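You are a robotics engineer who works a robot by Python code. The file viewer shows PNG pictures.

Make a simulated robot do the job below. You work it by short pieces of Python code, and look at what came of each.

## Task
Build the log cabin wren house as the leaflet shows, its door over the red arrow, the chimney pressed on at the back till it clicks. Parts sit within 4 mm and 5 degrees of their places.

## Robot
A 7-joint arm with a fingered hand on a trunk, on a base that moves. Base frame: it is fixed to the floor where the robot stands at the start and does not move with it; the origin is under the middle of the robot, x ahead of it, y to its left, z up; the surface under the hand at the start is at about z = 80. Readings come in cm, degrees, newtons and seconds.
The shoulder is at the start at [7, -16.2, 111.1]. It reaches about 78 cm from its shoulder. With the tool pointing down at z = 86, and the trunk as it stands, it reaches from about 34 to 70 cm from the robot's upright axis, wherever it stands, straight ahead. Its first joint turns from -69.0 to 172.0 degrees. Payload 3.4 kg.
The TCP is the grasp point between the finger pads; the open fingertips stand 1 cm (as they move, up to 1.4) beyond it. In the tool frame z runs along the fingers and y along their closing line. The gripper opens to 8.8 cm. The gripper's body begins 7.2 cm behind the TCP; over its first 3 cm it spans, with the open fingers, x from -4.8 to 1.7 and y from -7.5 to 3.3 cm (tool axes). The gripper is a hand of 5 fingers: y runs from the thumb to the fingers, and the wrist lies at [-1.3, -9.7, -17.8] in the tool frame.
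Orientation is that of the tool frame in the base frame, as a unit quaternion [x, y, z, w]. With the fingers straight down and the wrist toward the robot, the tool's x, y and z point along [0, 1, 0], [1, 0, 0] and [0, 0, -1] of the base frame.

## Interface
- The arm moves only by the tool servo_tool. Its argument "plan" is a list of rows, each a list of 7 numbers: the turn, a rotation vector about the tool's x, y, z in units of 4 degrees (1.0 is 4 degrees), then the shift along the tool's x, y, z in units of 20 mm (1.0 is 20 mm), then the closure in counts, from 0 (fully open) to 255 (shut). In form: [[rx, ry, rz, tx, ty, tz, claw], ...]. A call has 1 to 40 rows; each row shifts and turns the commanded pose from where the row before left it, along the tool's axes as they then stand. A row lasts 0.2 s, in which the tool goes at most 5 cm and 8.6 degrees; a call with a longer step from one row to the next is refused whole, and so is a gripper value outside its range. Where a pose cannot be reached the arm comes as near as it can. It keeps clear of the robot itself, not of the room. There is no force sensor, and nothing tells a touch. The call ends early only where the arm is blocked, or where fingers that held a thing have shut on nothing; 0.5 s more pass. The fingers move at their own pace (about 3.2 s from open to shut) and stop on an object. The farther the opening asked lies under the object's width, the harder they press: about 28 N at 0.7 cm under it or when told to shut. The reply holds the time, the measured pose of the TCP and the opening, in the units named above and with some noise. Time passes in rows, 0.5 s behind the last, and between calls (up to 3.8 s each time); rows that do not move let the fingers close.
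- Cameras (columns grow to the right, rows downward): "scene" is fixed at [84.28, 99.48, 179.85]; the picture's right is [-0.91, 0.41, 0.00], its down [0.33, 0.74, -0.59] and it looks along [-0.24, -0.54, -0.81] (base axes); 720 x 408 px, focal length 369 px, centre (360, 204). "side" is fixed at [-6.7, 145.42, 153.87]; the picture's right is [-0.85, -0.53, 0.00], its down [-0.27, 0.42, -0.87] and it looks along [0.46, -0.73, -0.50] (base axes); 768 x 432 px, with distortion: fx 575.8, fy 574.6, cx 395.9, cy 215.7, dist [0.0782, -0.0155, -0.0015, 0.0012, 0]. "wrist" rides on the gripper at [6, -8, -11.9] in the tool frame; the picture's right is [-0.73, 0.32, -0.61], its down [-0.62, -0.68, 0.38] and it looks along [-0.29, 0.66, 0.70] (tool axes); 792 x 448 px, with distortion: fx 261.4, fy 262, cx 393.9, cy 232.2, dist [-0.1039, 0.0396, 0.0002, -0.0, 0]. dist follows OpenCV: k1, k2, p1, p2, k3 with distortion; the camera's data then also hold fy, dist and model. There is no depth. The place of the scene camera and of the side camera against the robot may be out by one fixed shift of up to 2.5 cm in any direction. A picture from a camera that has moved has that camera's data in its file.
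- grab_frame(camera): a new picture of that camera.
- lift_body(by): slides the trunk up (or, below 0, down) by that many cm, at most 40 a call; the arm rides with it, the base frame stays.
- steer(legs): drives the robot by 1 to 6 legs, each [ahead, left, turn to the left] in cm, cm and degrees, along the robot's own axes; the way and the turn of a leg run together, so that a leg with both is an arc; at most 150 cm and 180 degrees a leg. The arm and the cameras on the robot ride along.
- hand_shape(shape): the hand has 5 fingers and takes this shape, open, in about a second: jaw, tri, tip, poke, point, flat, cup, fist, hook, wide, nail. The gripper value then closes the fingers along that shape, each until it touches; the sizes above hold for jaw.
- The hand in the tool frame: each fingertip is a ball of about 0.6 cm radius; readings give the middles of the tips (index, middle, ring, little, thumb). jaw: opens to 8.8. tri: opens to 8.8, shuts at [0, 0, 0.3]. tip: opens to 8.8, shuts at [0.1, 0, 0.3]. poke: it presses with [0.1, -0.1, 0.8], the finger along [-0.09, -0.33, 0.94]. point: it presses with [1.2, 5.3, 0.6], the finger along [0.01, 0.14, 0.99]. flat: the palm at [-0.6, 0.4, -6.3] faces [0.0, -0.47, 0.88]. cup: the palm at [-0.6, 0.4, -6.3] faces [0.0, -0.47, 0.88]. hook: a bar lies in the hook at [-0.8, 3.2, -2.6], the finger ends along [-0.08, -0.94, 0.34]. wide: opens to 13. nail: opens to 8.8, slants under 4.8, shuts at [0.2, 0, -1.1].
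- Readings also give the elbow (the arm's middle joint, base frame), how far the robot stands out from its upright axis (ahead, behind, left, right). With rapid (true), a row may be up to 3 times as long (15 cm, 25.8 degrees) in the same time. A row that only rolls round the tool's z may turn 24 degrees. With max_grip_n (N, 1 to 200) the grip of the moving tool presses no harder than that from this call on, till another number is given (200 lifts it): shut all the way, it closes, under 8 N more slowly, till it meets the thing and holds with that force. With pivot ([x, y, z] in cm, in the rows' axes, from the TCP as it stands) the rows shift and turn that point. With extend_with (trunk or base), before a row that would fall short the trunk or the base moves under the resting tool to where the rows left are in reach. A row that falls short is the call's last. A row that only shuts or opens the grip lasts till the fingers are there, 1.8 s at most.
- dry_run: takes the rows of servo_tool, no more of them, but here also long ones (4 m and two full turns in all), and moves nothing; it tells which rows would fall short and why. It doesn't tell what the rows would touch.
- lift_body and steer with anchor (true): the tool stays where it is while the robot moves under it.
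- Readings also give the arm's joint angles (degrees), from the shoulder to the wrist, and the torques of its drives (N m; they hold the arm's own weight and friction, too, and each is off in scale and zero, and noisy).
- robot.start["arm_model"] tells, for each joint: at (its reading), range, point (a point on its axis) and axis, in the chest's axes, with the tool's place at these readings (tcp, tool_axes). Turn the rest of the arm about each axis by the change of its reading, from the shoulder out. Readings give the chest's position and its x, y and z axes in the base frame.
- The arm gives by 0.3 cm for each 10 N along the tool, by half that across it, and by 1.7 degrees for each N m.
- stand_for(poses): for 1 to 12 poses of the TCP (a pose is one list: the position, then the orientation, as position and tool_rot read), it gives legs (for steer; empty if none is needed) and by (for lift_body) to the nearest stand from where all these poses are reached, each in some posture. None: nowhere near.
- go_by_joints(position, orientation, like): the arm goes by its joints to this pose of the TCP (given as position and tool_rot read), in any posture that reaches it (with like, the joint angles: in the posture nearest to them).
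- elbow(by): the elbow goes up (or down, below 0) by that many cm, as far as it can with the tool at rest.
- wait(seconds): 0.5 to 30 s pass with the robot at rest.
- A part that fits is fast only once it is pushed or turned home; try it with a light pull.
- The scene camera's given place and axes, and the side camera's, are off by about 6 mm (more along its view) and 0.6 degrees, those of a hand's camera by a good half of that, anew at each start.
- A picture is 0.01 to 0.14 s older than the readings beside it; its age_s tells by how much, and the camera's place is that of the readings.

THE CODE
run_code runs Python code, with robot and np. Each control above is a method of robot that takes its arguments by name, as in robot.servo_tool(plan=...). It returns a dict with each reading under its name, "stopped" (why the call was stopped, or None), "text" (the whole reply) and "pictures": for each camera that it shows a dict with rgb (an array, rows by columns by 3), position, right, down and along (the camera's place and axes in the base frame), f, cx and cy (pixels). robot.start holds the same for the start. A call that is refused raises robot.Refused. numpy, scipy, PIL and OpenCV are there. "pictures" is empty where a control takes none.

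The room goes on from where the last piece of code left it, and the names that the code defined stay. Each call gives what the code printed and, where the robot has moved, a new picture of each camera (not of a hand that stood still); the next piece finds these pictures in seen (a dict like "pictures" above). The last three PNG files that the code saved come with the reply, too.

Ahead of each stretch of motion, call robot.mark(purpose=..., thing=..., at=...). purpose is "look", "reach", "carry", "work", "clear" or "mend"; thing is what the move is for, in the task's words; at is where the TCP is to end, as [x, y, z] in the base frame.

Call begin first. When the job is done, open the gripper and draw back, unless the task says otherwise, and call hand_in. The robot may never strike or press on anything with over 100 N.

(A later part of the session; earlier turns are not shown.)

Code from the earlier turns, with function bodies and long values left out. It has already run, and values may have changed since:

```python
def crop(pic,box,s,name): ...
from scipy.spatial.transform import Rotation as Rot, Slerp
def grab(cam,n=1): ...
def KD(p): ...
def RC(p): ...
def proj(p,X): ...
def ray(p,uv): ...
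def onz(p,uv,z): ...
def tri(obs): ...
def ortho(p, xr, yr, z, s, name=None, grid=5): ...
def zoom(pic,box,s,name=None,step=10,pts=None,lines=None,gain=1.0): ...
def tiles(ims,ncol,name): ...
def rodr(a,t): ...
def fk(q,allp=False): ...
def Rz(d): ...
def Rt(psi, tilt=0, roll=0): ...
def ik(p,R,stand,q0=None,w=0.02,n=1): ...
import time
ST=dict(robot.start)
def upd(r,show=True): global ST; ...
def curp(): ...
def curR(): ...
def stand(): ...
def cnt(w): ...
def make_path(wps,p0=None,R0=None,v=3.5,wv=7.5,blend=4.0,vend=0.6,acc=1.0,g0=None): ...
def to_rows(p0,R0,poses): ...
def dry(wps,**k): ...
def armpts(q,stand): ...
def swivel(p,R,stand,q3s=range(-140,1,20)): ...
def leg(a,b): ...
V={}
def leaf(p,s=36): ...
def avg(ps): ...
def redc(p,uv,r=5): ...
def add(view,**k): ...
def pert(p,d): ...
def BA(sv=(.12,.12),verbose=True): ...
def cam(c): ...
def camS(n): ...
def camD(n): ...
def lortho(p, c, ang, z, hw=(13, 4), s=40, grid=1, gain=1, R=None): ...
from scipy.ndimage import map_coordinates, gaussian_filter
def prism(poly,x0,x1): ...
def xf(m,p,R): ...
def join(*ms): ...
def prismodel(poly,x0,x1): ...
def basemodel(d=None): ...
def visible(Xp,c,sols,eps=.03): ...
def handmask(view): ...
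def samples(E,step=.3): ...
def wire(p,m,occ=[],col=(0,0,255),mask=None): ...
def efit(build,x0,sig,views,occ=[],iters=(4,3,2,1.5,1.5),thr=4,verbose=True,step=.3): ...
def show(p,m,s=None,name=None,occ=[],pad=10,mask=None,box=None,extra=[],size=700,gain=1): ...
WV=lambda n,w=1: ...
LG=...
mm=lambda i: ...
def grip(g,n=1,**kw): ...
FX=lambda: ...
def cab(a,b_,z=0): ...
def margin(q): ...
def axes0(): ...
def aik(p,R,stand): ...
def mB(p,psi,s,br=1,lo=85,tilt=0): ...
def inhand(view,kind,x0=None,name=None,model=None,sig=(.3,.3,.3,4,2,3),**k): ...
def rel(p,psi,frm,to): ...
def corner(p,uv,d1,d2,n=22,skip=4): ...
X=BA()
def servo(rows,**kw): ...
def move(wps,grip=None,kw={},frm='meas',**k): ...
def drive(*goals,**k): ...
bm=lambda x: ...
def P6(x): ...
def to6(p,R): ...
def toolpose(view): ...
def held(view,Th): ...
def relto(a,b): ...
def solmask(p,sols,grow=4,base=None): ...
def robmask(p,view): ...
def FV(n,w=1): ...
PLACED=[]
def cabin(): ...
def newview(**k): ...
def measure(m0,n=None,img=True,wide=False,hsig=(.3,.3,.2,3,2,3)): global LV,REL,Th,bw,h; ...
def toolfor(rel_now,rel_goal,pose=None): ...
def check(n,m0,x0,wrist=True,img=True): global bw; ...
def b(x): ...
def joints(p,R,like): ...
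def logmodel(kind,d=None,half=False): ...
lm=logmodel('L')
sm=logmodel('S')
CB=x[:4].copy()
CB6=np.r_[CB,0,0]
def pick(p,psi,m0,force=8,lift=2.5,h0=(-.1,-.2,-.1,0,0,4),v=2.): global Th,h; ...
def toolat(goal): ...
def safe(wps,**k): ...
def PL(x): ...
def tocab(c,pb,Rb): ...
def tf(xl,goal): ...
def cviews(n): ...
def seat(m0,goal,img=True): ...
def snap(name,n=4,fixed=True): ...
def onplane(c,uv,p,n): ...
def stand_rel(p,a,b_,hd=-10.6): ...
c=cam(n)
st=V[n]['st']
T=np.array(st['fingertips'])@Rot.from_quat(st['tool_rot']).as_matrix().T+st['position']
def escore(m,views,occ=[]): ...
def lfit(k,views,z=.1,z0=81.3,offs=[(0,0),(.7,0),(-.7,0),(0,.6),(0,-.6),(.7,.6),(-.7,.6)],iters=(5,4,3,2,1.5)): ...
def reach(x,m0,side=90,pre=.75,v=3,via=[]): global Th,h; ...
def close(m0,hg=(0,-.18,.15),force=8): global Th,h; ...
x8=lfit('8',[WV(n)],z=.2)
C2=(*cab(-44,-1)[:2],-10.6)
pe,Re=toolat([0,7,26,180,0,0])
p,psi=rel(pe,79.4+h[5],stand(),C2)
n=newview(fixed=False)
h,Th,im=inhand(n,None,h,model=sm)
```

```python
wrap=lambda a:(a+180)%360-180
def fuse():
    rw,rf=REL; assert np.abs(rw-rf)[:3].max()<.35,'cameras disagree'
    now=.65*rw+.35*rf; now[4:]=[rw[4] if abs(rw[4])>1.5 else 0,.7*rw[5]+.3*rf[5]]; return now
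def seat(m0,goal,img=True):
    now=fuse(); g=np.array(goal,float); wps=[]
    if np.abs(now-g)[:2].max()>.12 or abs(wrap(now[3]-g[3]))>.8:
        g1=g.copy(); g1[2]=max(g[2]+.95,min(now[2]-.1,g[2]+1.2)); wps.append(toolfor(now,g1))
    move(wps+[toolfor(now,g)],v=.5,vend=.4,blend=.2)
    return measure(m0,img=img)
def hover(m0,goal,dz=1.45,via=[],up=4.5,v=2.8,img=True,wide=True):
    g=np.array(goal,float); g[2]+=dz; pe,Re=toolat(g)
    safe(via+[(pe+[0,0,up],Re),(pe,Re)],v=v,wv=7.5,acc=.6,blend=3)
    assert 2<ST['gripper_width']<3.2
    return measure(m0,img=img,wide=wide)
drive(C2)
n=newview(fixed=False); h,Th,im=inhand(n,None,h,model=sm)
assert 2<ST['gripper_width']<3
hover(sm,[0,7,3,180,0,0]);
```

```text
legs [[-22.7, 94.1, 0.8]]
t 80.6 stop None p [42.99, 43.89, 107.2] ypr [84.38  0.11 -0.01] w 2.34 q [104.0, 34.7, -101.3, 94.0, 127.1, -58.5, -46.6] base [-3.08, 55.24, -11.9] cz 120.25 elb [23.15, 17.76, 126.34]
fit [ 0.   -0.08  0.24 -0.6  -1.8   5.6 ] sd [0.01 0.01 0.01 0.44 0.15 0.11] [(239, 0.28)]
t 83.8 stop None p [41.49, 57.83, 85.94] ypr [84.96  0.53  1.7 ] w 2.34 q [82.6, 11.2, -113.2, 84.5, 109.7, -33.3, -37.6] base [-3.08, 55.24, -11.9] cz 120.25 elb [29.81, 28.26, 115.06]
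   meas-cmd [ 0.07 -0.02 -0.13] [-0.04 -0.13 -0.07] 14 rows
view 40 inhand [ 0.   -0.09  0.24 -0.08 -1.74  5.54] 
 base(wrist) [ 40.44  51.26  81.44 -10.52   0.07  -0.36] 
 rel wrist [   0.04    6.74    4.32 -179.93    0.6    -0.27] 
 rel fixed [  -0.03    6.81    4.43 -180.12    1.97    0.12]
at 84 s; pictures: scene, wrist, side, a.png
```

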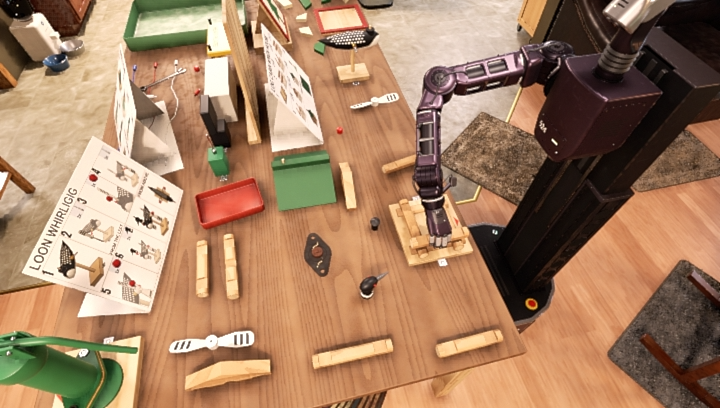

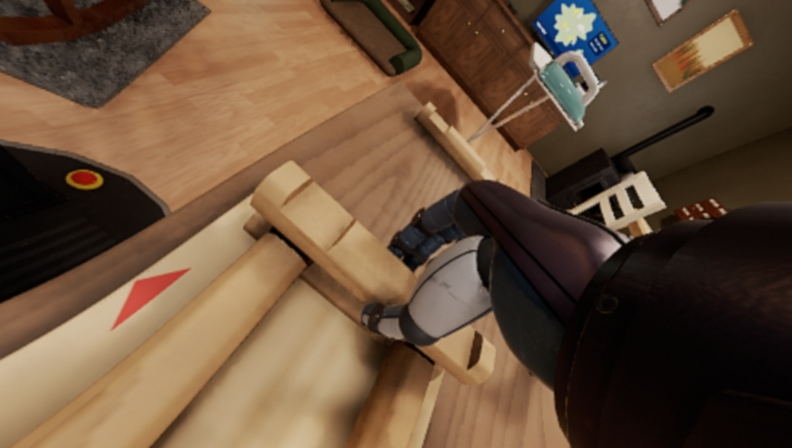

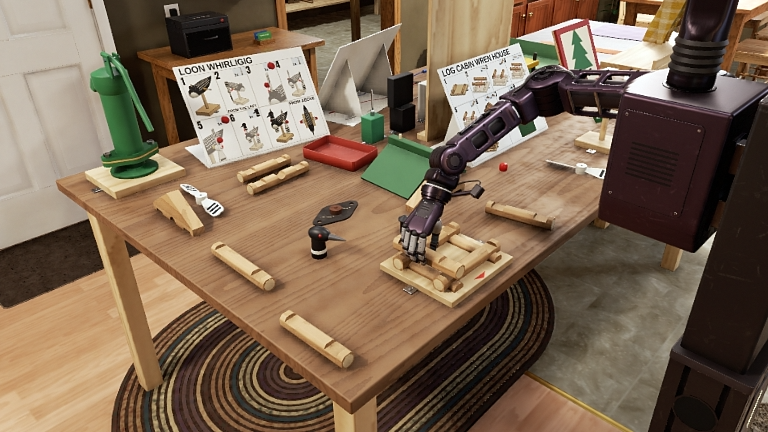

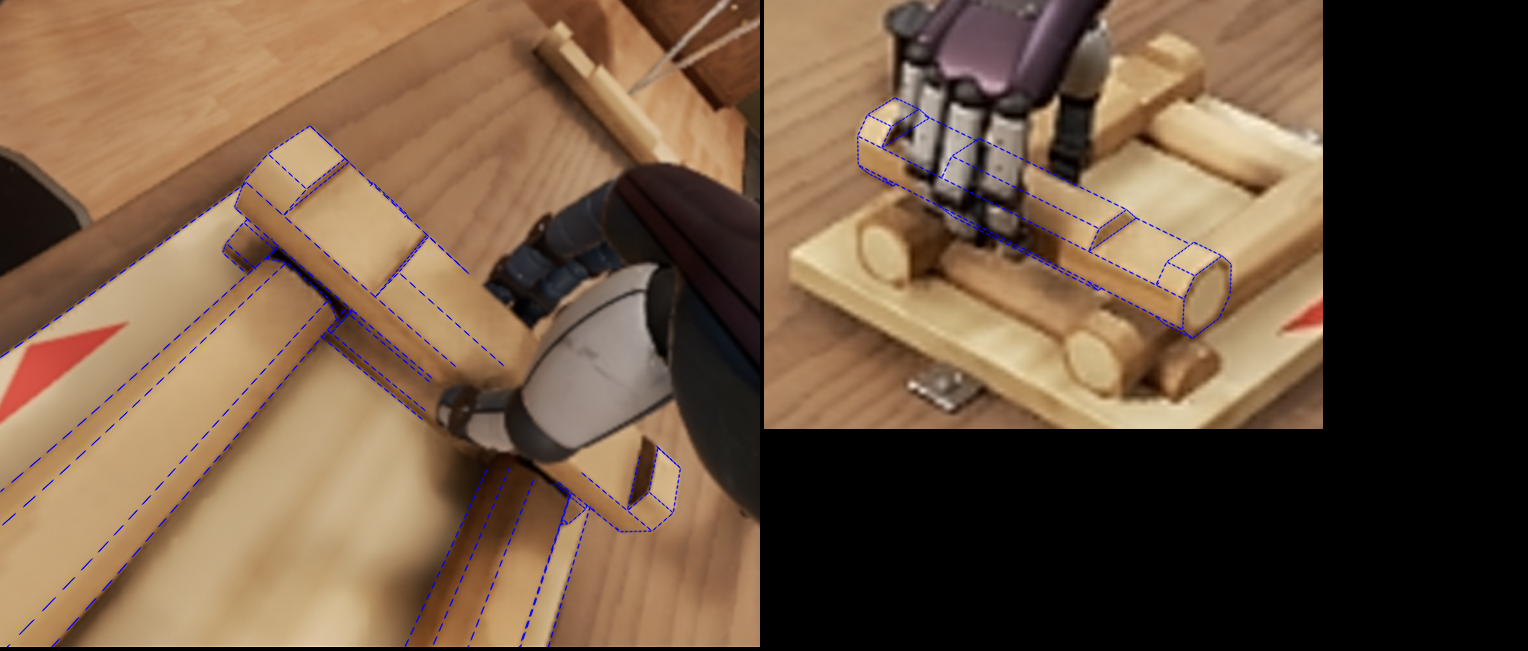

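```python
rw,rf=seat(sm,[-.03,7.04,3.0,180,0,0],img=False)
def seated(goal):
    now=fuse(); return abs(now[2]-goal[2])<.22 and abs(now[5])<1.3 and np.abs(now-goal)[:2].max()<.25
def release(m0,goal,thing,w=4.5):
    now=fuse(); PLACED.append((m0,np.array([now[0],now[1],goal[2]]),Rz(now[3])))
    robot.mark(purpose='clear',thing=thing,at=(curp()+[0,0,5]).tolist()); grip(cnt(w))
g=[0,7,3.03,180,0,0]
if seated(g):
    release(sm,g,'short log (step 3, left)')
    x4=lfit('4',FX(),offs=[(0,0)],iters=(2,1.5)); x4[:2]+=[.2,.55]
    robot.mark(purpose='reach',thing='short log (step 3)',at=[x4[0],x4[1],81.5])
    reach(x4,sm,via=[(curp()+[0,0,6],None),([x4[0],x4[1]+1,89.5],Rt(x4[3]+94.5))])
```

```text
t 85.0 stop None p [41.44, 58.08, 84.66] ypr [84.96  0.41  1.59] w 2.34 q [80.8, 10.4, -113.4, 83.0, 108.8, -32.5, -38.0] base [-3.08, 55.24, -11.9] cz 120.25 elb [29.56, 28.73, 114.06]
   meas-cmd [ 0.01 -0.05 -0.05] [ 0.1  -0.1  -0.07] 4 rows
view 41 inhand [-0.03 -0.1   0.22 -0.55 -1.73  5.35] 
 base(wrist) [ 40.39  51.37  81.26 -10.42  -0.03  -0.31] 
 rel wrist [  -0.06    6.96    3.13 -179.88   -0.17   -0.18] 
 rel fixed [  -0.16    7.07    3.11 -179.88    0.64   -0.21]
t 86.2 stop None p [41.41, 58.23, 84.66] ypr [84.96  0.42  1.7 ] w 4.44 q [80.8, 10.4, -113.5, 83.1, 108.8, -32.5, -37.9] base [-3.08, 55.24, -11.9] cz 120.25 elb [29.56, 28.73, 114.06]
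[[0.46, 2.81, 0.31], [-0.94, 2.91, 0.34], [-2.35, 2.89, -0.03], [-3.59, 3.02, -1.03], [0.03, -2.84, 0.37]]
log 4 [34.15 23.4  81.3   0.58] scores [np.float64(64.0)]
t 90.3 stop None p [34.38, 24.08, 82.12] ypr [95.27  0.11  0.01] w 4.44 q [72.5, 54.5, -105.2, 80.1, 127.1, -59.3, -101.1] base [-3.08, 55.24, -11.9] cz 120.33 elb [14.15, 11.41, 113.47]
   meas-cmd [-0.01  0.13 -0.19] [-0.01  0.01  0.13] 19 rows
fit [ 0.2   0.02  0.84 -0.38 -0.02  4.5 ] sd [0.01 0.01 0.02 0.38 0.15 0.11] [(233, 0.25)]
at 90 s; pictures: scene, wrist, side, a.png
```

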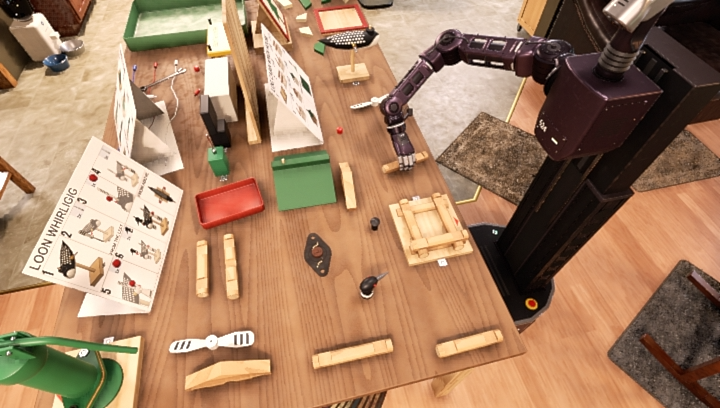

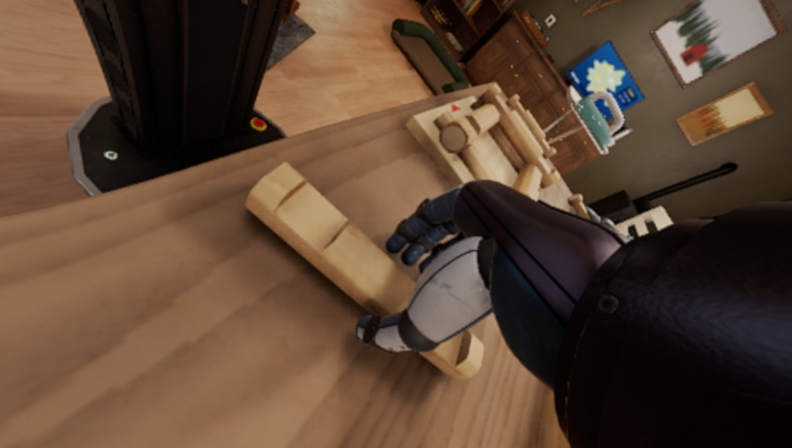

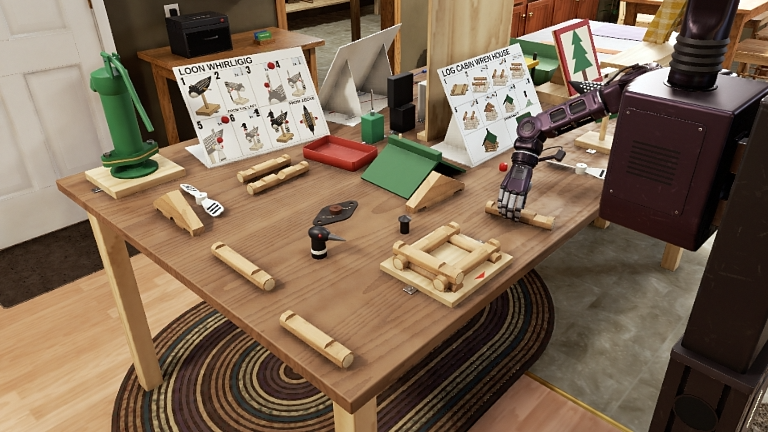

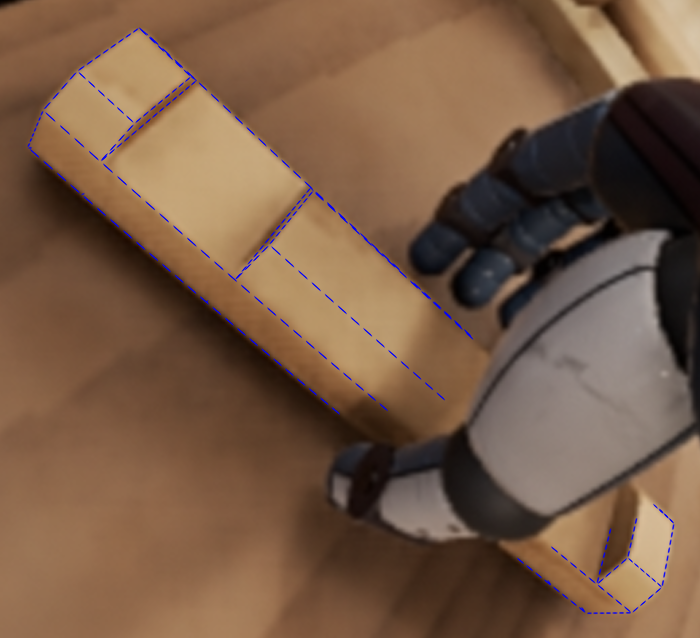

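```python
def recheck(i=-1,n=None):
    n=n or newview(); m0,p,R=PLACED[i]; pb,Rb=P6(CB6)
    occ=xf(join(basemodel(),*[xf(*a) for k,a in enumerate(PLACED) if k!=i%len(PLACED)]),pb,Rb)[1]
    x=efit(lambda x:xf(xf(m0,*P6(x)),pb,Rb),to6(p,R),[.3,.3,.3,2,2,2],FV(n),occ=occ,iters=(2,1.5,1.5),verbose=False); print('part',i%len(PLACED),x); return x
recheck()
close(sm)
assert -.1<h[2]<.38
g=[-.03,-6.96,3.03,180,0,0]
robot.mark(purpose='carry',thing='short log (step 3, right)',at=toolat(g)[0].tolist())
hover(sm,g,via=[(curp()+[0,0,7.5],None)],up=3.5);
```

```text
part 2 [  -0.09    6.99    2.99 -179.88    0.     -0.35]
t 92.7 stop None p [34.27, 24.11, 81.59] ypr [95.62  0.    0.  ] w 2.67 q [71.5, 54.1, -105.0, 79.5, 127.0, -59.0, -102.0] base [-3.08, 55.24, -11.9] cz 120.33 elb [14.57, 10.97, 113.42]
   meas-cmd [ 0.09 -0.02 -0.03] [0.11 0.02 0.17] 4 rows
[[0.56, 1.9, 0.28], [-0.88, 1.68, 0.33], [-2.28, 1.44, 0.0], [-3.56, 1.59, -1.01], [0.1, -2.0, 0.12]]
fit [ 0.08 -0.01  0.17 -0.76 -0.14  8.8 ] sd [0.01 0.01 0.01 0.4  0.14 0.1 ] [(243, 0.26)]
t 96.2 stop None p [39.32, 44.58, 86.07] ypr [88.05  1.03  0.21] w 2.52 q [82.6, 32.6, -112.5, 94.6, 113.4, -38.3, -55.7] base [-3.08, 55.24, -11.9] cz 120.15 elb [24.02, 18.06, 115.61]
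   meas-cmd [0.17 0.03 0.16] [-0.19  0.04 -0.16] 16 rows
view 45 inhand [ 0.03 -0.    0.2  -0.98 -0.12  7.11] 
 base(wrist) [ 40.34  51.16  81.26 -10.58   0.27  -0.1 ] 
 rel wrist [   0.22   -6.62    4.36 -178.43    0.43   -0.07] 
 rel fixed [   0.23   -6.59    4.32 -178.52    1.17   -0.05]
at 96 s; pictures: scene, wrist, side, a.png
```

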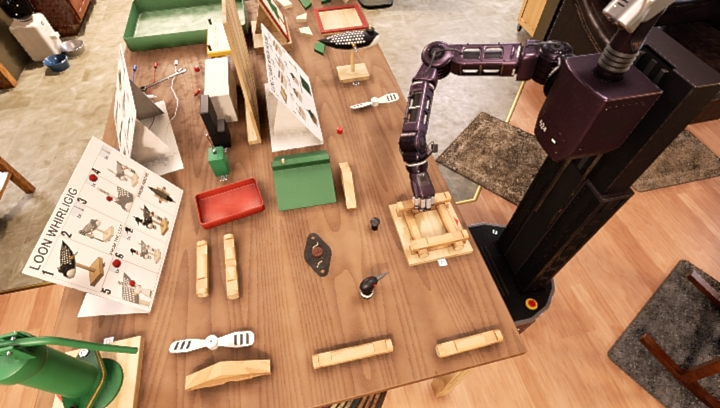

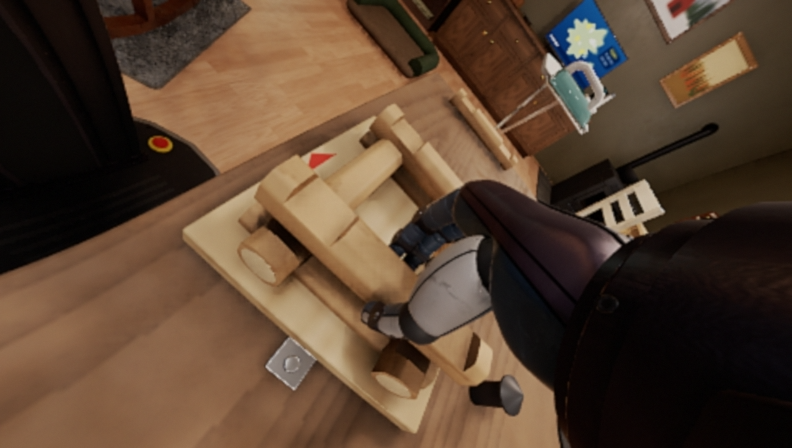

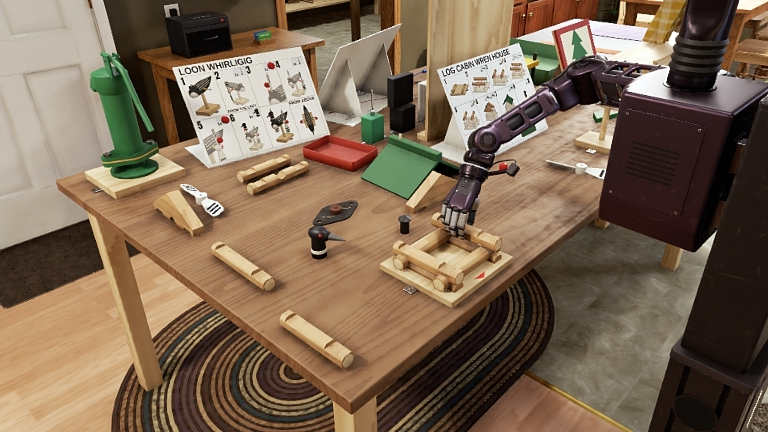

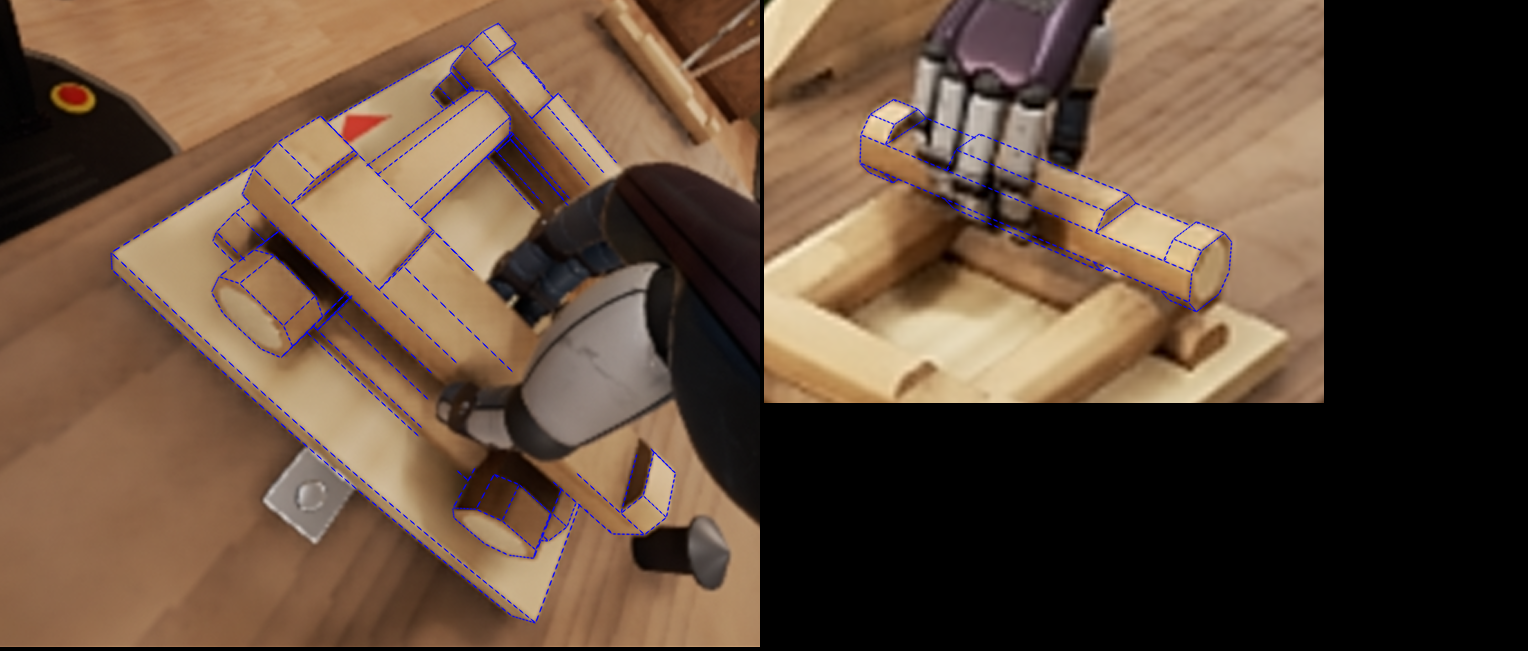

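```python
rw,rf=seat(sm,g,img=False)
if seated(g): release(sm,g,'short log (step 3, right)')
ims=[ortho(cam(v),(-70,190),(50,290),0,2.5,grid=20) for v in('24','40')]+[ortho(cam('D'),(-70,190),(50,290),0,2.5,grid=20)]
tiles(ims,3,'a.png')
for k in '1367': 
    x=lfit(k,FX(),offs=[(0,0)],iters=(2,1.5)); LG[k][1:]=[x[0],x[1],x[3]]; print('   in cabin frame',Rz(10.6)@(x[:3]-CB[:3]))
print(Rz(10.6)@(tri([(cam('S'),(526,352)),(cam('D'),(352,405))])[0]-CB[:3]))
```

```text
t 97.4 stop None p [38.86, 44.24, 84.69] ypr [86.91  0.92  0.09] w 2.55 q [81.0, 33.2, -113.0, 94.6, 112.0, -36.4, -55.2] base [-3.08, 55.24, -11.9] cz 120.16 elb [23.67, 17.89, 115.12]
   meas-cmd [ 0.02 -0.02  0.1 ] [-0.07 -0.03  0.23] 4 rows
view 46 inhand [ 0.01  0.    0.17 -2.06 -0.26  7.2 ] 
 base(wrist) [ 40.29  51.21  81.44 -10.63   0.31  -0.1 ] 
 rel wrist [  -0.07   -7.01    3.08 -179.76   -0.81   -0.07] 
 rel fixed [  -0.09   -6.97    3.06 -179.74    0.19   -0.13]
t 98.6 stop None p [38.81, 44.2, 84.38] ypr [86.91  0.92  0.2 ] w 4.46 q [80.9, 33.1, -113.1, 94.6, 111.9, -36.4, -55.2] base [-3.08, 55.24, -11.9] cz 120.15 elb [23.61, 17.78, 114.79]
[[0.48, 2.92, 0.36], [-0.91, 2.87, 0.28], [-2.34, 2.92, -0.01], [-3.46, 3.17, -1.06], [0.06, -2.87, 0.3]]
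log 1 [ 48.7   85.33  81.33 -10.1 ] scores [np.float64(63.1)]
   in cabin frame [ 2.03 35.86 -0.05]
log 3 [ 76.71  75.61  81.34 -12.01] scores [np.float64(61.7)]
   in cabin frame [31.36 31.45 -0.03]
log 6 [99.43 38.79 81.37 81.69] scores [np.float64(68.7)]
   in cabin frame [60.46 -0.55 -0.01]
log 7 [107.14  36.29  81.33  80.14] scores [np.float64(67.5)]
   in cabin frame [68.5  -1.6  -0.05]
[-12.44  40.72  -2.44]
at 99 s; pictures: scene, wrist, side, a.png
```

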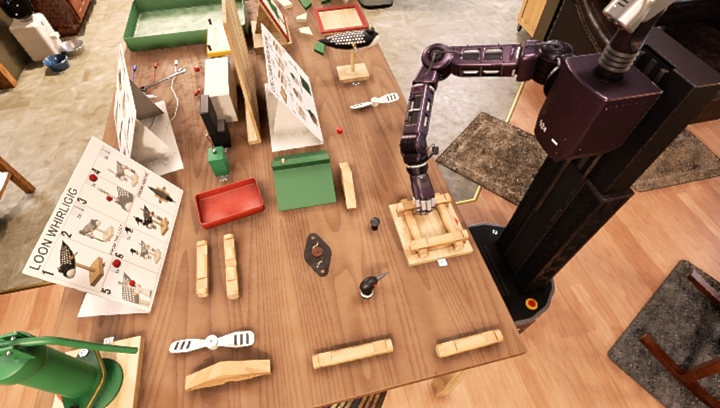

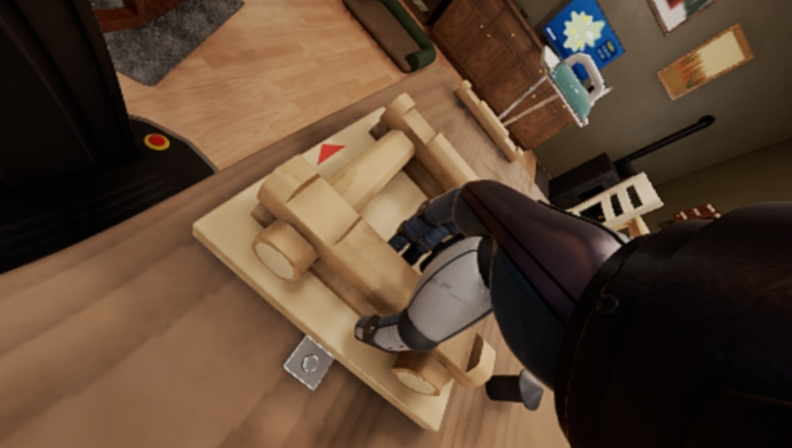

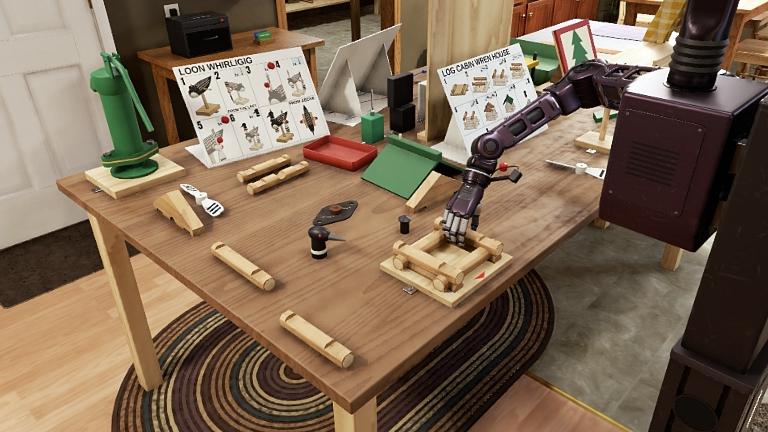

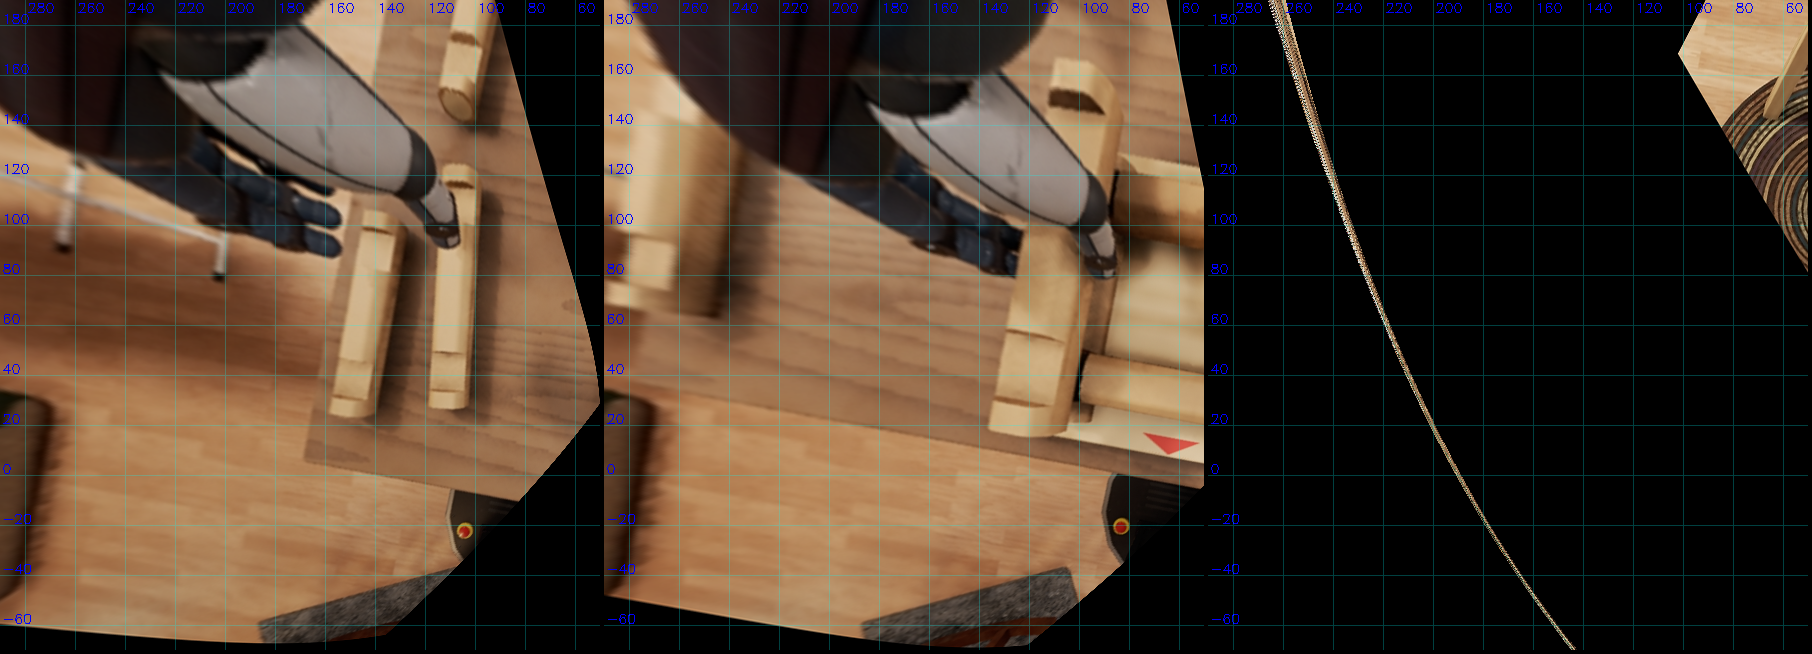

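```python
toc=lambda p:Rz(10.6)@(np.array(p)-CB[:3])
print('leg',toc(tri([(cam('S'),(437,397)),(cam('D'),(352,431))])[0]),toc(onz(cam('S'),(437,397),0)[0]),toc(onz(cam('S'),(431.5,380),0)[0]),toc(onz(cam('D'),(152,388),0)[0]))
print('left edge',[toc(p) for p in onz(cam('D'),[(352,404),(56.5,179.5)],80)],'pump handle',toc(tri([(cam('S'),(136,350)),(cam('D'),(151,131))])[0]))
def rectd(P,r): return np.hypot(np.maximum(np.maximum(r[0]-P[...,0],P[...,0]-r[1]),0),np.maximum(np.maximum(r[2]-P[...,1],P[...,1]-r[3]),0))
TAB=(-12.8,108,-170,41.6); LEGS=[(-10,-3,32,39),(97,105,32,39)]
COL=np.array([[x,y] for x in(-16,-10,-5) for y in np.linspace(-15,15,9)])
def room(u,v,hd): 
    P=COL@Rz(hd)[:2,:2].T+[u,v]; return min(rectd(P,TAB).min(),min(rectd(np.array([u,v],float),l) for l in LEGS)-26.1)
def W_(s,cz=120): return (*cab(s[0],s[1])[:2],s[2]-10.6,cz)
STN=np.array([(u,v,hd) for u in range(-52,97,3) for v in range(-40,90,3) for hd in range(-140,31,10) if room(u,v,hd)>4.5])
def feas(uv,zs,psis,cz=120,S_=None):
    S_=STN if S_ is None else S_
    out=np.full(len(S_),-99.); which=np.zeros(len(S_)); p=cab(*uv)
    for i,s in enumerate(S_):
        r=Rz(-s[2])[:2,:2]@(np.array(uv)-s[:2])
        if not(22<r[0]<72 and -55<r[1]<32): continue
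        for psi in psis:
            if not -75<wrap(psi-s[2])<125: continue
            m=99
            for z in zs:
                m=min(m,mB([p[0],p[1],z],psi-10.6,W_(s,cz)))
                if m<0: break
            if m>out[i]: out[i]=m; which[i]=psi
    return out,which
t=time.time()
JOB={'p3':((31.4,31.8),(81.5,92),(-87,93)),'back':((5.5,.3),(86,95),(5,-175)),'p6':((60.5,-.3),(81.5,95),(7,-173)),'front':((-5.5,.3),(86,95),(5,-175)),'p7':((68.5,-1.4),(81.5,95),(5,-175)),'p1':((2,36.2),(81.5,93),(-85,95)),'left':((0,7.3),(87.5,95),(-85,95)),'right':((0,-6.7),(87.5,95),(-85,95)),'pg':((62,29.5),(84,97),(-89,91))}
FE={k:feas(*a) for k,a in JOB.items()}
print(len(STN),time.time()-t,{k:((f[0]>12).sum(),f[0].max().round()) for k,f in FE.items()})
```

```text
leg [  3.9   35.96 -30.36] [ -3.56  37.06 -81.38] [ -3.54  30.12 -81.38] [ 98.37  34.66 -81.38]
left edge [array([-13.03,  41.12,  -1.38]), array([106.37,  40.45,  -1.38])] pump handle [75.68 24.91 16.97]
12928 15.801326274871826 {'p3': (np.int64(1160), np.float64(47.0)), 'back': (np.int64(785), np.float64(42.0)), 'p6': (np.int64(333), np.float64(40.0)), 'front': (np.int64(579), np.float64(42.0)), 'p7': (np.int64(232), np.float64(40.0)), 'p1': (np.int64(1692), np.float64(43.0)), 'left': (np.int64(1654), np.float64(42.0)), 'right': (np.int64(1003), np.float64(42.0)), 'pg': (np.int64(822), np.float64(39.0))}
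at 99 s; pictures: none, as the robot has not moved
```

```python
def dist(A,B):
    a=A[:,None,:2];b_=B[None,:,:2]; d=np.linalg.norm(a-b_,axis=-1); c=np.array([-6.5,35]); r=36
    va=a-c;vb=b_-c; ra=np.maximum(np.linalg.norm(va,axis=-1),r+.01); rb=np.maximum(np.linalg.norm(vb,axis=-1),r+.01)
    ang=lambda v:(np.arctan2(v[...,1],v[...,0])+np.pi/4)%(2*np.pi)
    ex=np.abs(ang(va)-ang(vb))-np.arccos(r/ra)-np.arccos(r/rb)
    d=np.where(ex>0,np.sqrt(ra**2-r*r)+np.sqrt(rb**2-r*r)+r*ex,d)
    dh=np.abs(A[:,None,2]-B[None,:,2]); return np.where((d<1e-6)&(dh<1e-6),0,25+d+.4*dh)
def tour(seq,mm=14):
    A=np.array([[-44,-1,0.]]); c=np.zeros(1); back=[];sets=[]
    for k in seq+['end']:
        if k=='end': B=np.array([[-25,-25,0.]]); ii=None; pen=0
        else: ii=np.where(FE[k][0]>mm)[0]; B=STN[ii].astype(float); pen=.5*np.clip(24-FE[k][0][ii],0,None)
        D=c[:,None]+dist(A,B); back.append(D.argmin(0)); c=D.min(0)+pen; A=B; sets.append(ii)
    j=0;out=[]
    for i in range(len(seq),0,-1):
        j=back[i][j]; s=sets[i-1][j]; out.append((seq[i-1],STN[s].tolist(),int(FE[seq[i-1]][1][s]),int(FE[seq[i-1]][0][s])))
    print(round(c[0]),out[::-1])
for a in(['p3','back','p6','front'],['p6','front','p3','back']):
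    for b_ in(['p1','right','p7','left'],['p1','left','p7','right']): tour(a+b_+['pg','front'])
```

```text
753 [('p3', [14, 65, -30], 93, 20), ('back', [26, 56, -50], 5, 14), ('p6', [29, 59, -20], 7, 20), ('front', [-31, 62, -20], 5, 29), ('p1', [-31, 62, -20], 95, 26), ('right', [-31, 62, -20], -85, 20), ('p7', [38, 59, -20], 5, 18), ('left', [29, 62, -60], -85, 16), ('pg', [29, 62, -30], 91, 17), ('front', [-40, 47, -30], 5, 41)]
773 [('p3', [14, 65, -30], 93, 20), ('back', [26, 56, -50], 5, 14), ('p6', [29, 59, -20], 7, 20), ('front', [-28, 65, -20], 5, 19), ('p1', [-28, 65, -20], 95, 23), ('left', [-1, 74, -40], -85, 22), ('p7', [38, 56, -40], 5, 15), ('right', [23, 59, -60], -85, 37), ('pg', [23, 59, -20], 91, 18), ('front', [-40, 47, -20], 5, 41)]
784 [('p6', [29, 59, -20], 7, 20), ('front', [-28, 65, -20], 5, 19), ('p3', [14, 65, -30], 93, 20), ('back', [59, 47, -110], -175, 14), ('p1', [59, 47, -110], -85, 20), ('right', [50, 47, -90], -85, 16), ('p7', [50, 47, -90], 5, 14), ('left', [50, 47, -90], -85, 22), ('pg', [29, 59, -30], 91, 21), ('front', [-40, 47, -30], 5, 41)]
784 [('p6', [29, 59, -20], 7, 20), ('front', [-28, 65, -20], 5, 19), ('p3', [14, 65, -30], 93, 20), ('back', [59, 47, -110], -175, 14), ('p1', [59, 47, -110], -85, 20), ('left', [50, 47, -90], -85, 22), ('p7', [50, 47, -90], 5, 14), ('right', [50, 47, -90], -85, 16), ('pg', [29, 59, -30], 91, 21), ('front', [-40, 47, -30], 5, 41)]
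at 99 s; pictures: none, as the robot has not moved
```

```python
def feas(uv,zs,psis,cz=120,S_=None):
    S_=STN if S_ is None else S_
    out=np.full(len(S_),-99.); which=np.zeros(len(S_)); p=cab(*uv)
    for i,s in enumerate(S_):
        r=Rz(-s[2])[:2,:2]@(np.array(uv)-s[:2])
        if not(10<r[0]<72 and -62<r[1]<32 and np.hypot(*r)>34): continue
        for psi in psis:
            if not -95<wrap(psi-s[2])<125: continue
            m=99
            for z in zs:
                m=min(m,mB([p[0],p[1],z],psi-10.6,W_(s,cz)))
                if m<0: break
            if m>out[i]: out[i]=m; which[i]=psi
    return out,which
FE={k:feas(*a) for k,a in JOB.items()}
for mm in(7,13):
  for a in(['p3','back','p6','front'],['p6','front','p3','back']):
    for b_ in(['p1','right','p7','left'],['p1','left','p7','right']): tour(a+b_+['pg','front'],mm)
e=(STN[:,0]>0); i=np.argsort(-np.where(e,FE['front'][0],-99))[:6]; print([(STN[j].tolist(),FE['front'][1][j],round(FE['front'][0][j])) for j in i])
```

```text
617 [('p3', [14, 65, -30], 93, 20), ('back', [14, 65, -30], 5, 11), ('p6', [41, 56, -50], 7, 30), ('front', [41, 56, -100], -175, 7), ('p1', [41, 56, -100], -85, 7), ('right', [41, 50, -70], -85, 26), ('p7', [41, 50, -70], 5, 8), ('left', [41, 50, -70], -85, 8), ('pg', [29, 59, -30], 91, 21), ('front', [-40, 47, -30], 5, 41)]
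609 [('p3', [14, 65, -30], 93, 20), ('back', [14, 65, -30], 5, 11), ('p6', [41, 56, -50], 7, 30), ('front', [41, 56, -100], -175, 7), ('p1', [41, 56, -100], -85, 7), ('left', [41, 56, -100], -85, 41), ('p7', [38, 50, -60], 5, 13), ('right', [38, 50, -60], -85, 17), ('pg', [29, 59, -30], 91, 21), ('front', [-40, 47, -30], 5, 41)]
663 [('p6', [53, 50, -90], 7, 25), ('front', [53, 50, -90], -175, 12), ('p3', [65, 62, -100], -87, 7), ('back', [56, 53, -100], -175, 12), ('p1', [56, 53, -100], -85, 11), ('right', [47, 47, -80], -85, 31), ('p7', [47, 47, -80], 5, 21), ('left', [47, 47, -80], -85, 14), ('pg', [29, 59, -30], 91, 21), ('front', [-40, 47, -30], 5, 41)]
656 [('p6', [29, 59, -20], 7, 20), ('front', [29, 59, -100], -175, 7), ('p3', [32, 68, -100], -87, 7), ('back', [41, 59, -100], -175, 7), ('p1', [41, 59, -100], -85, 8), ('left', [41, 59, -100], -85, 40), ('p7', [38, 50, -60], 5, 13), ('right', [38, 50, -60], -85, 17), ('pg', [29, 59, -30], 91, 21), ('front', [-40, 47, -30], 5, 41)]
652 [('p3', [14, 65, -30], 93, 20), ('back', [26, 53, -80], 5, 19), ('p6', [53, 47, -100], 7, 24), ('front', [53, 47, -100], -175, 15), ('p1', [53, 47, -110], -85, 13), ('right', [50, 47, -80], -85, 20), ('p7', [50, 47, -80], 5, 28), ('left', [50, 47, -80], -85, 15), ('pg', [29, 59, -30], 91, 21), ('front', [-40, 47, -30], 5, 41)]
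647 [('p3', [14, 65, -30], 93, 20), ('back', [26, 53, -80], 5, 19), ('p6', [53, 47, -100], 7, 24), ('front', [53, 47, -100], -175, 15), ('p1', [53, 47, -110], -85, 13), ('left', [53, 47, -110], -85, 37), ('p7', [50, 47, -80], 5, 28), ('right', [50, 47, -80], -85, 20), ('pg', [29, 59, -30], 91, 21), ('front', [-40, 47, -30], 5, 41)]
668 [('p6', [53, 47, -100], 7, 24), ('front', [53, 47, -100], -175, 15), ('p3', [71, 56, -110], -87, 13), ('back', [59, 47, -110], -175, 14), ('p1', [59, 47, -110], -85, 20), ('right', [50, 47, -80], -85, 20), ('p7', [50, 47, -80], 5, 28), ('left', [50, 47, -80], -85, 15), ('pg', [29, 59, -30], 91, 21), ('front', [-40, 47, -30], 5, 41)]
668 [('p6', [53, 47, -100], 7, 24), ('front', [53, 47, -100], -175, 15), ('p3', [71, 56, -110], -87, 13), ('back', [59, 47, -110], -175, 14), ('p1', [59, 47, -110], -85, 20), ('left', [50, 47, -80], -85, 15), ('p7', [50, 47, -80], 5, 28), ('right', [50, 47, -80], -85, 20), ('pg', [29, 59, -30], 91, 21), ('front', [-40, 47, -30], 5, 41)]
[([56, 44, -100], np.float64(-175.0), 17), ([53, 47, -100], np.float64(-175.0), 16), ([56, 44, -90], np.float64(-175.0), 14), ([53, 47, -90], np.float64(-175.0), 14), ([53, 44, -100], np.float64(-175.0), 14), ([47, 47, -110], np.float64(-175.0), 14)]
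at 99 s; pictures: none, as the robot has not moved
```

```python
def best(keys,ur,vr,hr,czs=(116,120),top=3,rm=5):
    S_=np.array([(u,v,hd) for u in ur for v in vr for hd in hr if room(u,v,hd)>rm])
    for cz in czs:
        ms=[feas(*JOB[k],cz=cz,S_=S_) for k in keys]; m=np.min([a[0] for a in ms],0); i=np.argsort(-m)[:top]
        print(keys,cz,[(S_[j].tolist(),[(int(a[1][j]),round(a[0][j])) for a in ms]) for j in i])
best(['p3','back'],range(4,26,2),range(56,72,2),range(-50,-15,5))
best(['p6','front','p1','left'],range(42,62,2),range(44,58,2),range(-120,-85,5))
best(['p6','front'],range(42,62,2),range(44,58,2),range(-120,-85,5))
best(['p6','front','p1','left','p7','right'],range(46,62,2),range(42,52,2),range(-110,-80,5))
```

```text
['p3', 'back'] 116 [([10, 68, -30], [(93, 14), (5, 8)]), ([14, 66, -30], [(93, 13), (5, 8)]), ([16, 64, -30], [(93, 16), (5, 7)])]
['p3', 'back'] 120 [([16, 64, -30], [(93, 18), (5, 10)]), ([14, 66, -30], [(93, 19), (5, 9)]), ([18, 64, -30], [(93, 17), (5, 7)])]
['p6', 'front', 'p1', 'left'] 116 [([52, 50, -105], [(7, 9), (-175, 7), (-85, 8), (-85, 36)]), ([52, 48, -110], [(7, 7), (-175, 9), (-85, 12), (-85, 36)]), ([50, 50, -105], [(7, 6), (-175, 12), (-85, 8), (-85, 37)])]
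['p6', 'front', 'p1', 'left'] 120 [([52, 48, -105], [(7, 12), (-175, 10), (-85, 9), (-85, 40)]), ([54, 46, -105], [(7, 20), (-175, 12), (-85, 6), (-85, 39)]), ([56, 46, -105], [(7, 23), (-175, 6), (-85, 7), (-85, 32)])]
['p6', 'front'] 116 [([56, 46, -100], [(7, 32), (-175, 15)]), ([58, 44, -95], [(7, 35), (-175, 15)]), ([56, 48, -90], [(7, 33), (-175, 15)])]
['p6', 'front'] 120 [([56, 46, -90], [(7, 38), (-175, 17)]), ([56, 44, -95], [(7, 38), (-175, 17)]), ([54, 46, -100], [(7, 28), (-175, 16)])]
['p6', 'front', 'p1', 'left', 'p7', 'right'] 116 [([52, 46, -105], [(7, 19), (-175, 13), (-85, 2), (-85, 33), (5, 2), (-85, 7)]), ([54, 46, -105], [(7, 22), (-175, 15), (-85, 3), (-85, 35), (5, 6), (-85, 0)]), ([50, 50, -90], [(7, 28), (-175, 9), (-85, 0), (-85, 26), (5, 9), (-85, 11)])]
['p6', 'front', 'p1', 'left', 'p7', 'right'] 120 [([52, 46, -105], [(7, 17), (-175, 15), (-85, 5), (-85, 40), (5, -4), (-85, 2)]), ([54, 46, -100], [(7, 28), (-175, 16), (-85, -4), (-85, 39), (5, 12), (-85, 0)]), ([52, 46, -100], [(7, 24), (-175, 15), (-85, -5), (-85, 40), (5, 7), (-85, 7)])]
at 99 s; pictures: none, as the robot has not moved
```

```python
LEGS=[(-10.6,-3.4,30,37.3),(97,105,30,37.3)]
def cs(): s=stand(); p=toc([s[0],s[1],0]); return (p[0],p[1],s[2]+10.6)
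def route(*goals,go=True):
    a=cs(); mn=[]; hp=[]; r0=Rz(-a[2])@(toc(curp())-[a[0],a[1],0])
    for g in goals:
        l=leg(a,g); m=99
        for t in np.linspace(0,1,21):
            th=np.radians(l[2])*t; Vm=np.eye(2) if abs(th)<1e-6 else np.array([[np.sin(th),-(1-np.cos(th))],[1-np.cos(th),np.sin(th)]])/th
            p=np.array(a[:2])+Rz(a[2])[:2,:2]@Vm@np.array(l[:2])*t; m=min(m,room(p[0],p[1],a[2]+l[2]*t))
            if t in(.5,1): hp.append((np.r_[p,0]+Rz(a[2]+l[2]*t)@r0).round().tolist())
        mn.append(round(m,1)); a=g
    print('clearance',mn,'hand',hp)
    assert min(mn)>3
    if go: r=drive(*[W_(g)[:3] for g in goals]); print('stand',np.round(cs(),1)); return r
def prepose(p,psi,goal,up=6,**k):
    q,ps=rel(p,psi,stand(),W_(goal)); return safe([(curp()+[0,0,up],None),(q,Rt(ps))],**{**dict(v=3,wv=8,blend=3),**k})
SA=(14,66,-30)
robot.mark(purpose='reach',thing='long log (step 4, back)',at=[76.9,76.2,81.5])
prepose([76.9,76.2,95],82.5,SA)
recheck()
route((-42,49,-8),(-20,71,-18),SA)
n=newview(); LG['3'][1:3]=[76.9,76.2]; x3=lfit('3',[WV(n)],z=.15)
```

```text
t 101.9 stop None p [23.93, 28.47, 95.24] ypr [110.98   0.13  -0.09] w 4.52 q [92.6, 71.9, -108.8, 119.3, 120.7, -69.0, -86.5] base [-3.08, 55.24, -11.9] cz 120.28 elb [6.67, 7.49, 119.97]
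   meas-cmd [ 0.06 -0.04  0.07] [-0.16 -0.05  0.01] 13 rows
part 3 [  -0.03   -7.05    2.98 -179.76    0.79   -0.29]
clearance [np.float64(6.1), np.float64(5.0), np.float64(5.7)] hand [[-13.0, -0.0, 14.0], [-13.0, 24.0, 14.0], [-5.0, 33.0, 14.0], [4.0, 42.0, 14.0], [18.0, 38.0, 14.0], [31.0, 32.0, 14.0]]
legs [[-2.8, 52.3, -6.7], [16.6, 26.4, -10.0], [33.2, 9.2, -12.0]]
t 108.6 stop None p [76.69, 75.9, 95.21] ypr [81.51 -0.02 -0.23] w 4.52 q [92.7, 72.0, -108.8, 119.5, 120.7, -69.0, -86.4] base [66.23, 112.59, -41.1] cz 120.36 elb [51.23, 66.14, 119.8]
stand [ 14.2  65.9 -30.5]
log 3 [ 77.17  76.29  81.27 -12.04] scores [np.float64(31.6), np.float64(31.6), np.float64(31.6), np.float64(31.6), np.float64(22.3), np.float64(22.3), np.float64(20.0)]
at 109 s; pictures: scene, wrist, side
```

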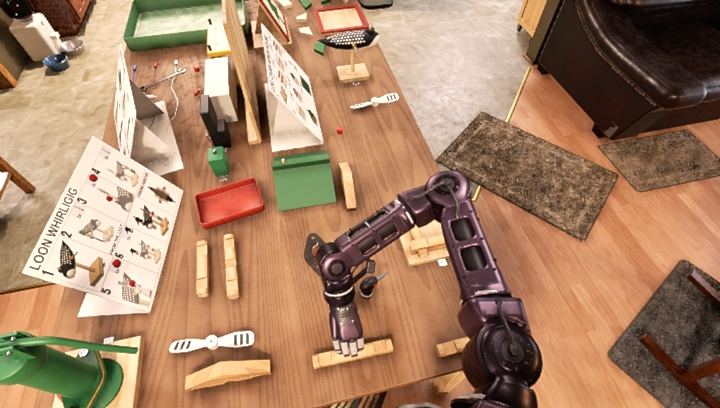

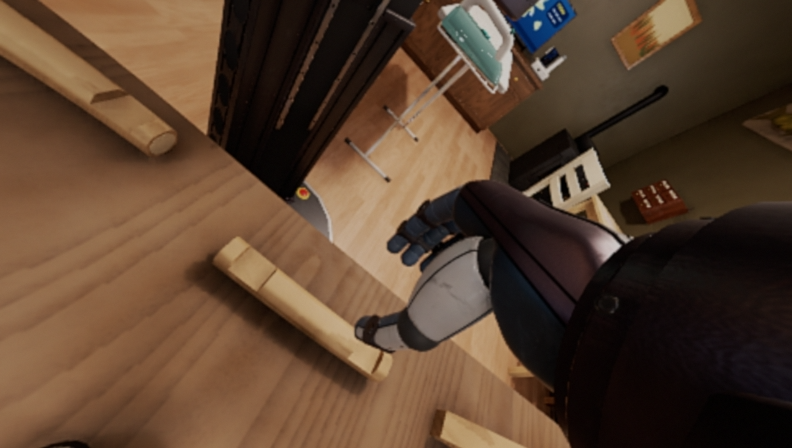

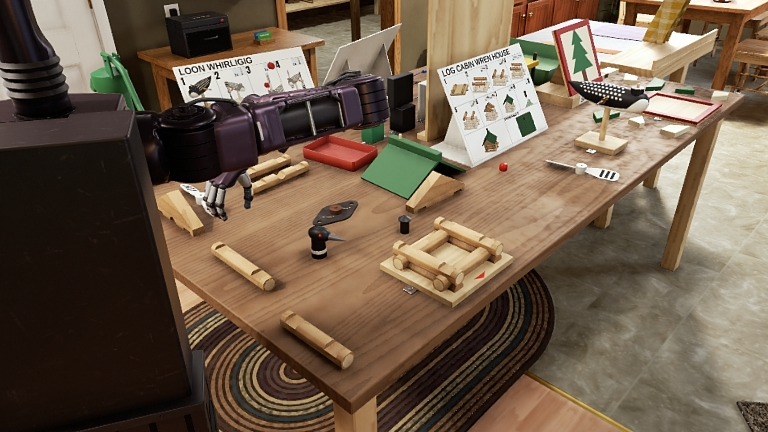

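```python
reach(x3,lm)
assert abs(h[0])<.6 and abs(h[1]+.15)<.5 and .4<h[2]<1.4
close(lm)
assert -.1<h[2]<.38
g=[5.44,0,4.53,90,0,0]; SB=(25,55,-70)
robot.mark(purpose='carry',thing='long log (step 4, back)',at=toolat(g)[0].tolist())
print([round(mB(cab(5.5,.3,z),-5,W_(SB))) for z in(4,13)],room(*SB), rel(toolat([5.44,0,13,90,0,0])[0],-5,stand(),W_(SB)))
```

```text
t 110.5 stop None p [77.32, 76.34, 82.16] ypr [82.66  0.24  0.21] w 4.52 q [75.8, 61.9, -114.5, 106.6, 115.0, -53.9, -97.7] base [66.23, 112.6, -41.0] cz 120.42 elb [56.14, 65.32, 114.99]
   meas-cmd [ 0.14 -0.07 -0.04] [-0.21  0.24  0.2 ] 8 rows
fit [ 0.19 -0.05  0.94 -0.35 -0.24  4.67] sd [0.01 0.01 0.01 0.33 0.12 0.08] [(280, 0.25)]
t 112.2 stop None p [77.02, 76.39, 81.4] ypr [82.66  0.24  0.21] w 3.03 q [74.5, 61.7, -114.6, 106.2, 114.6, -53.0, -98.3] base [66.23, 112.6, -41.0] cz 120.42 elb [55.78, 65.12, 114.64]
   meas-cmd [ 0.01 -0.18 -0.01] [-0.21  0.24  0.07] 4 rows
[[0.52, 2.02, 0.3], [-0.94, 2.14, 0.28], [-2.26, 1.97, -0.02], [-3.62, 1.77, -0.97], [0.06, -1.78, 0.18]]
fit [-0.1   0.28  0.14  0.86 -0.18  5.43] sd [0.01 0.01 0.01 0.4  0.11 0.09] [(228, 0.26)]
[22, 17] 7.3641599326802165 (array([75.06, 55.62, 94.57]), 34.599999999999994)
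at 112 s; pictures: scene, wrist, side, a.png
```

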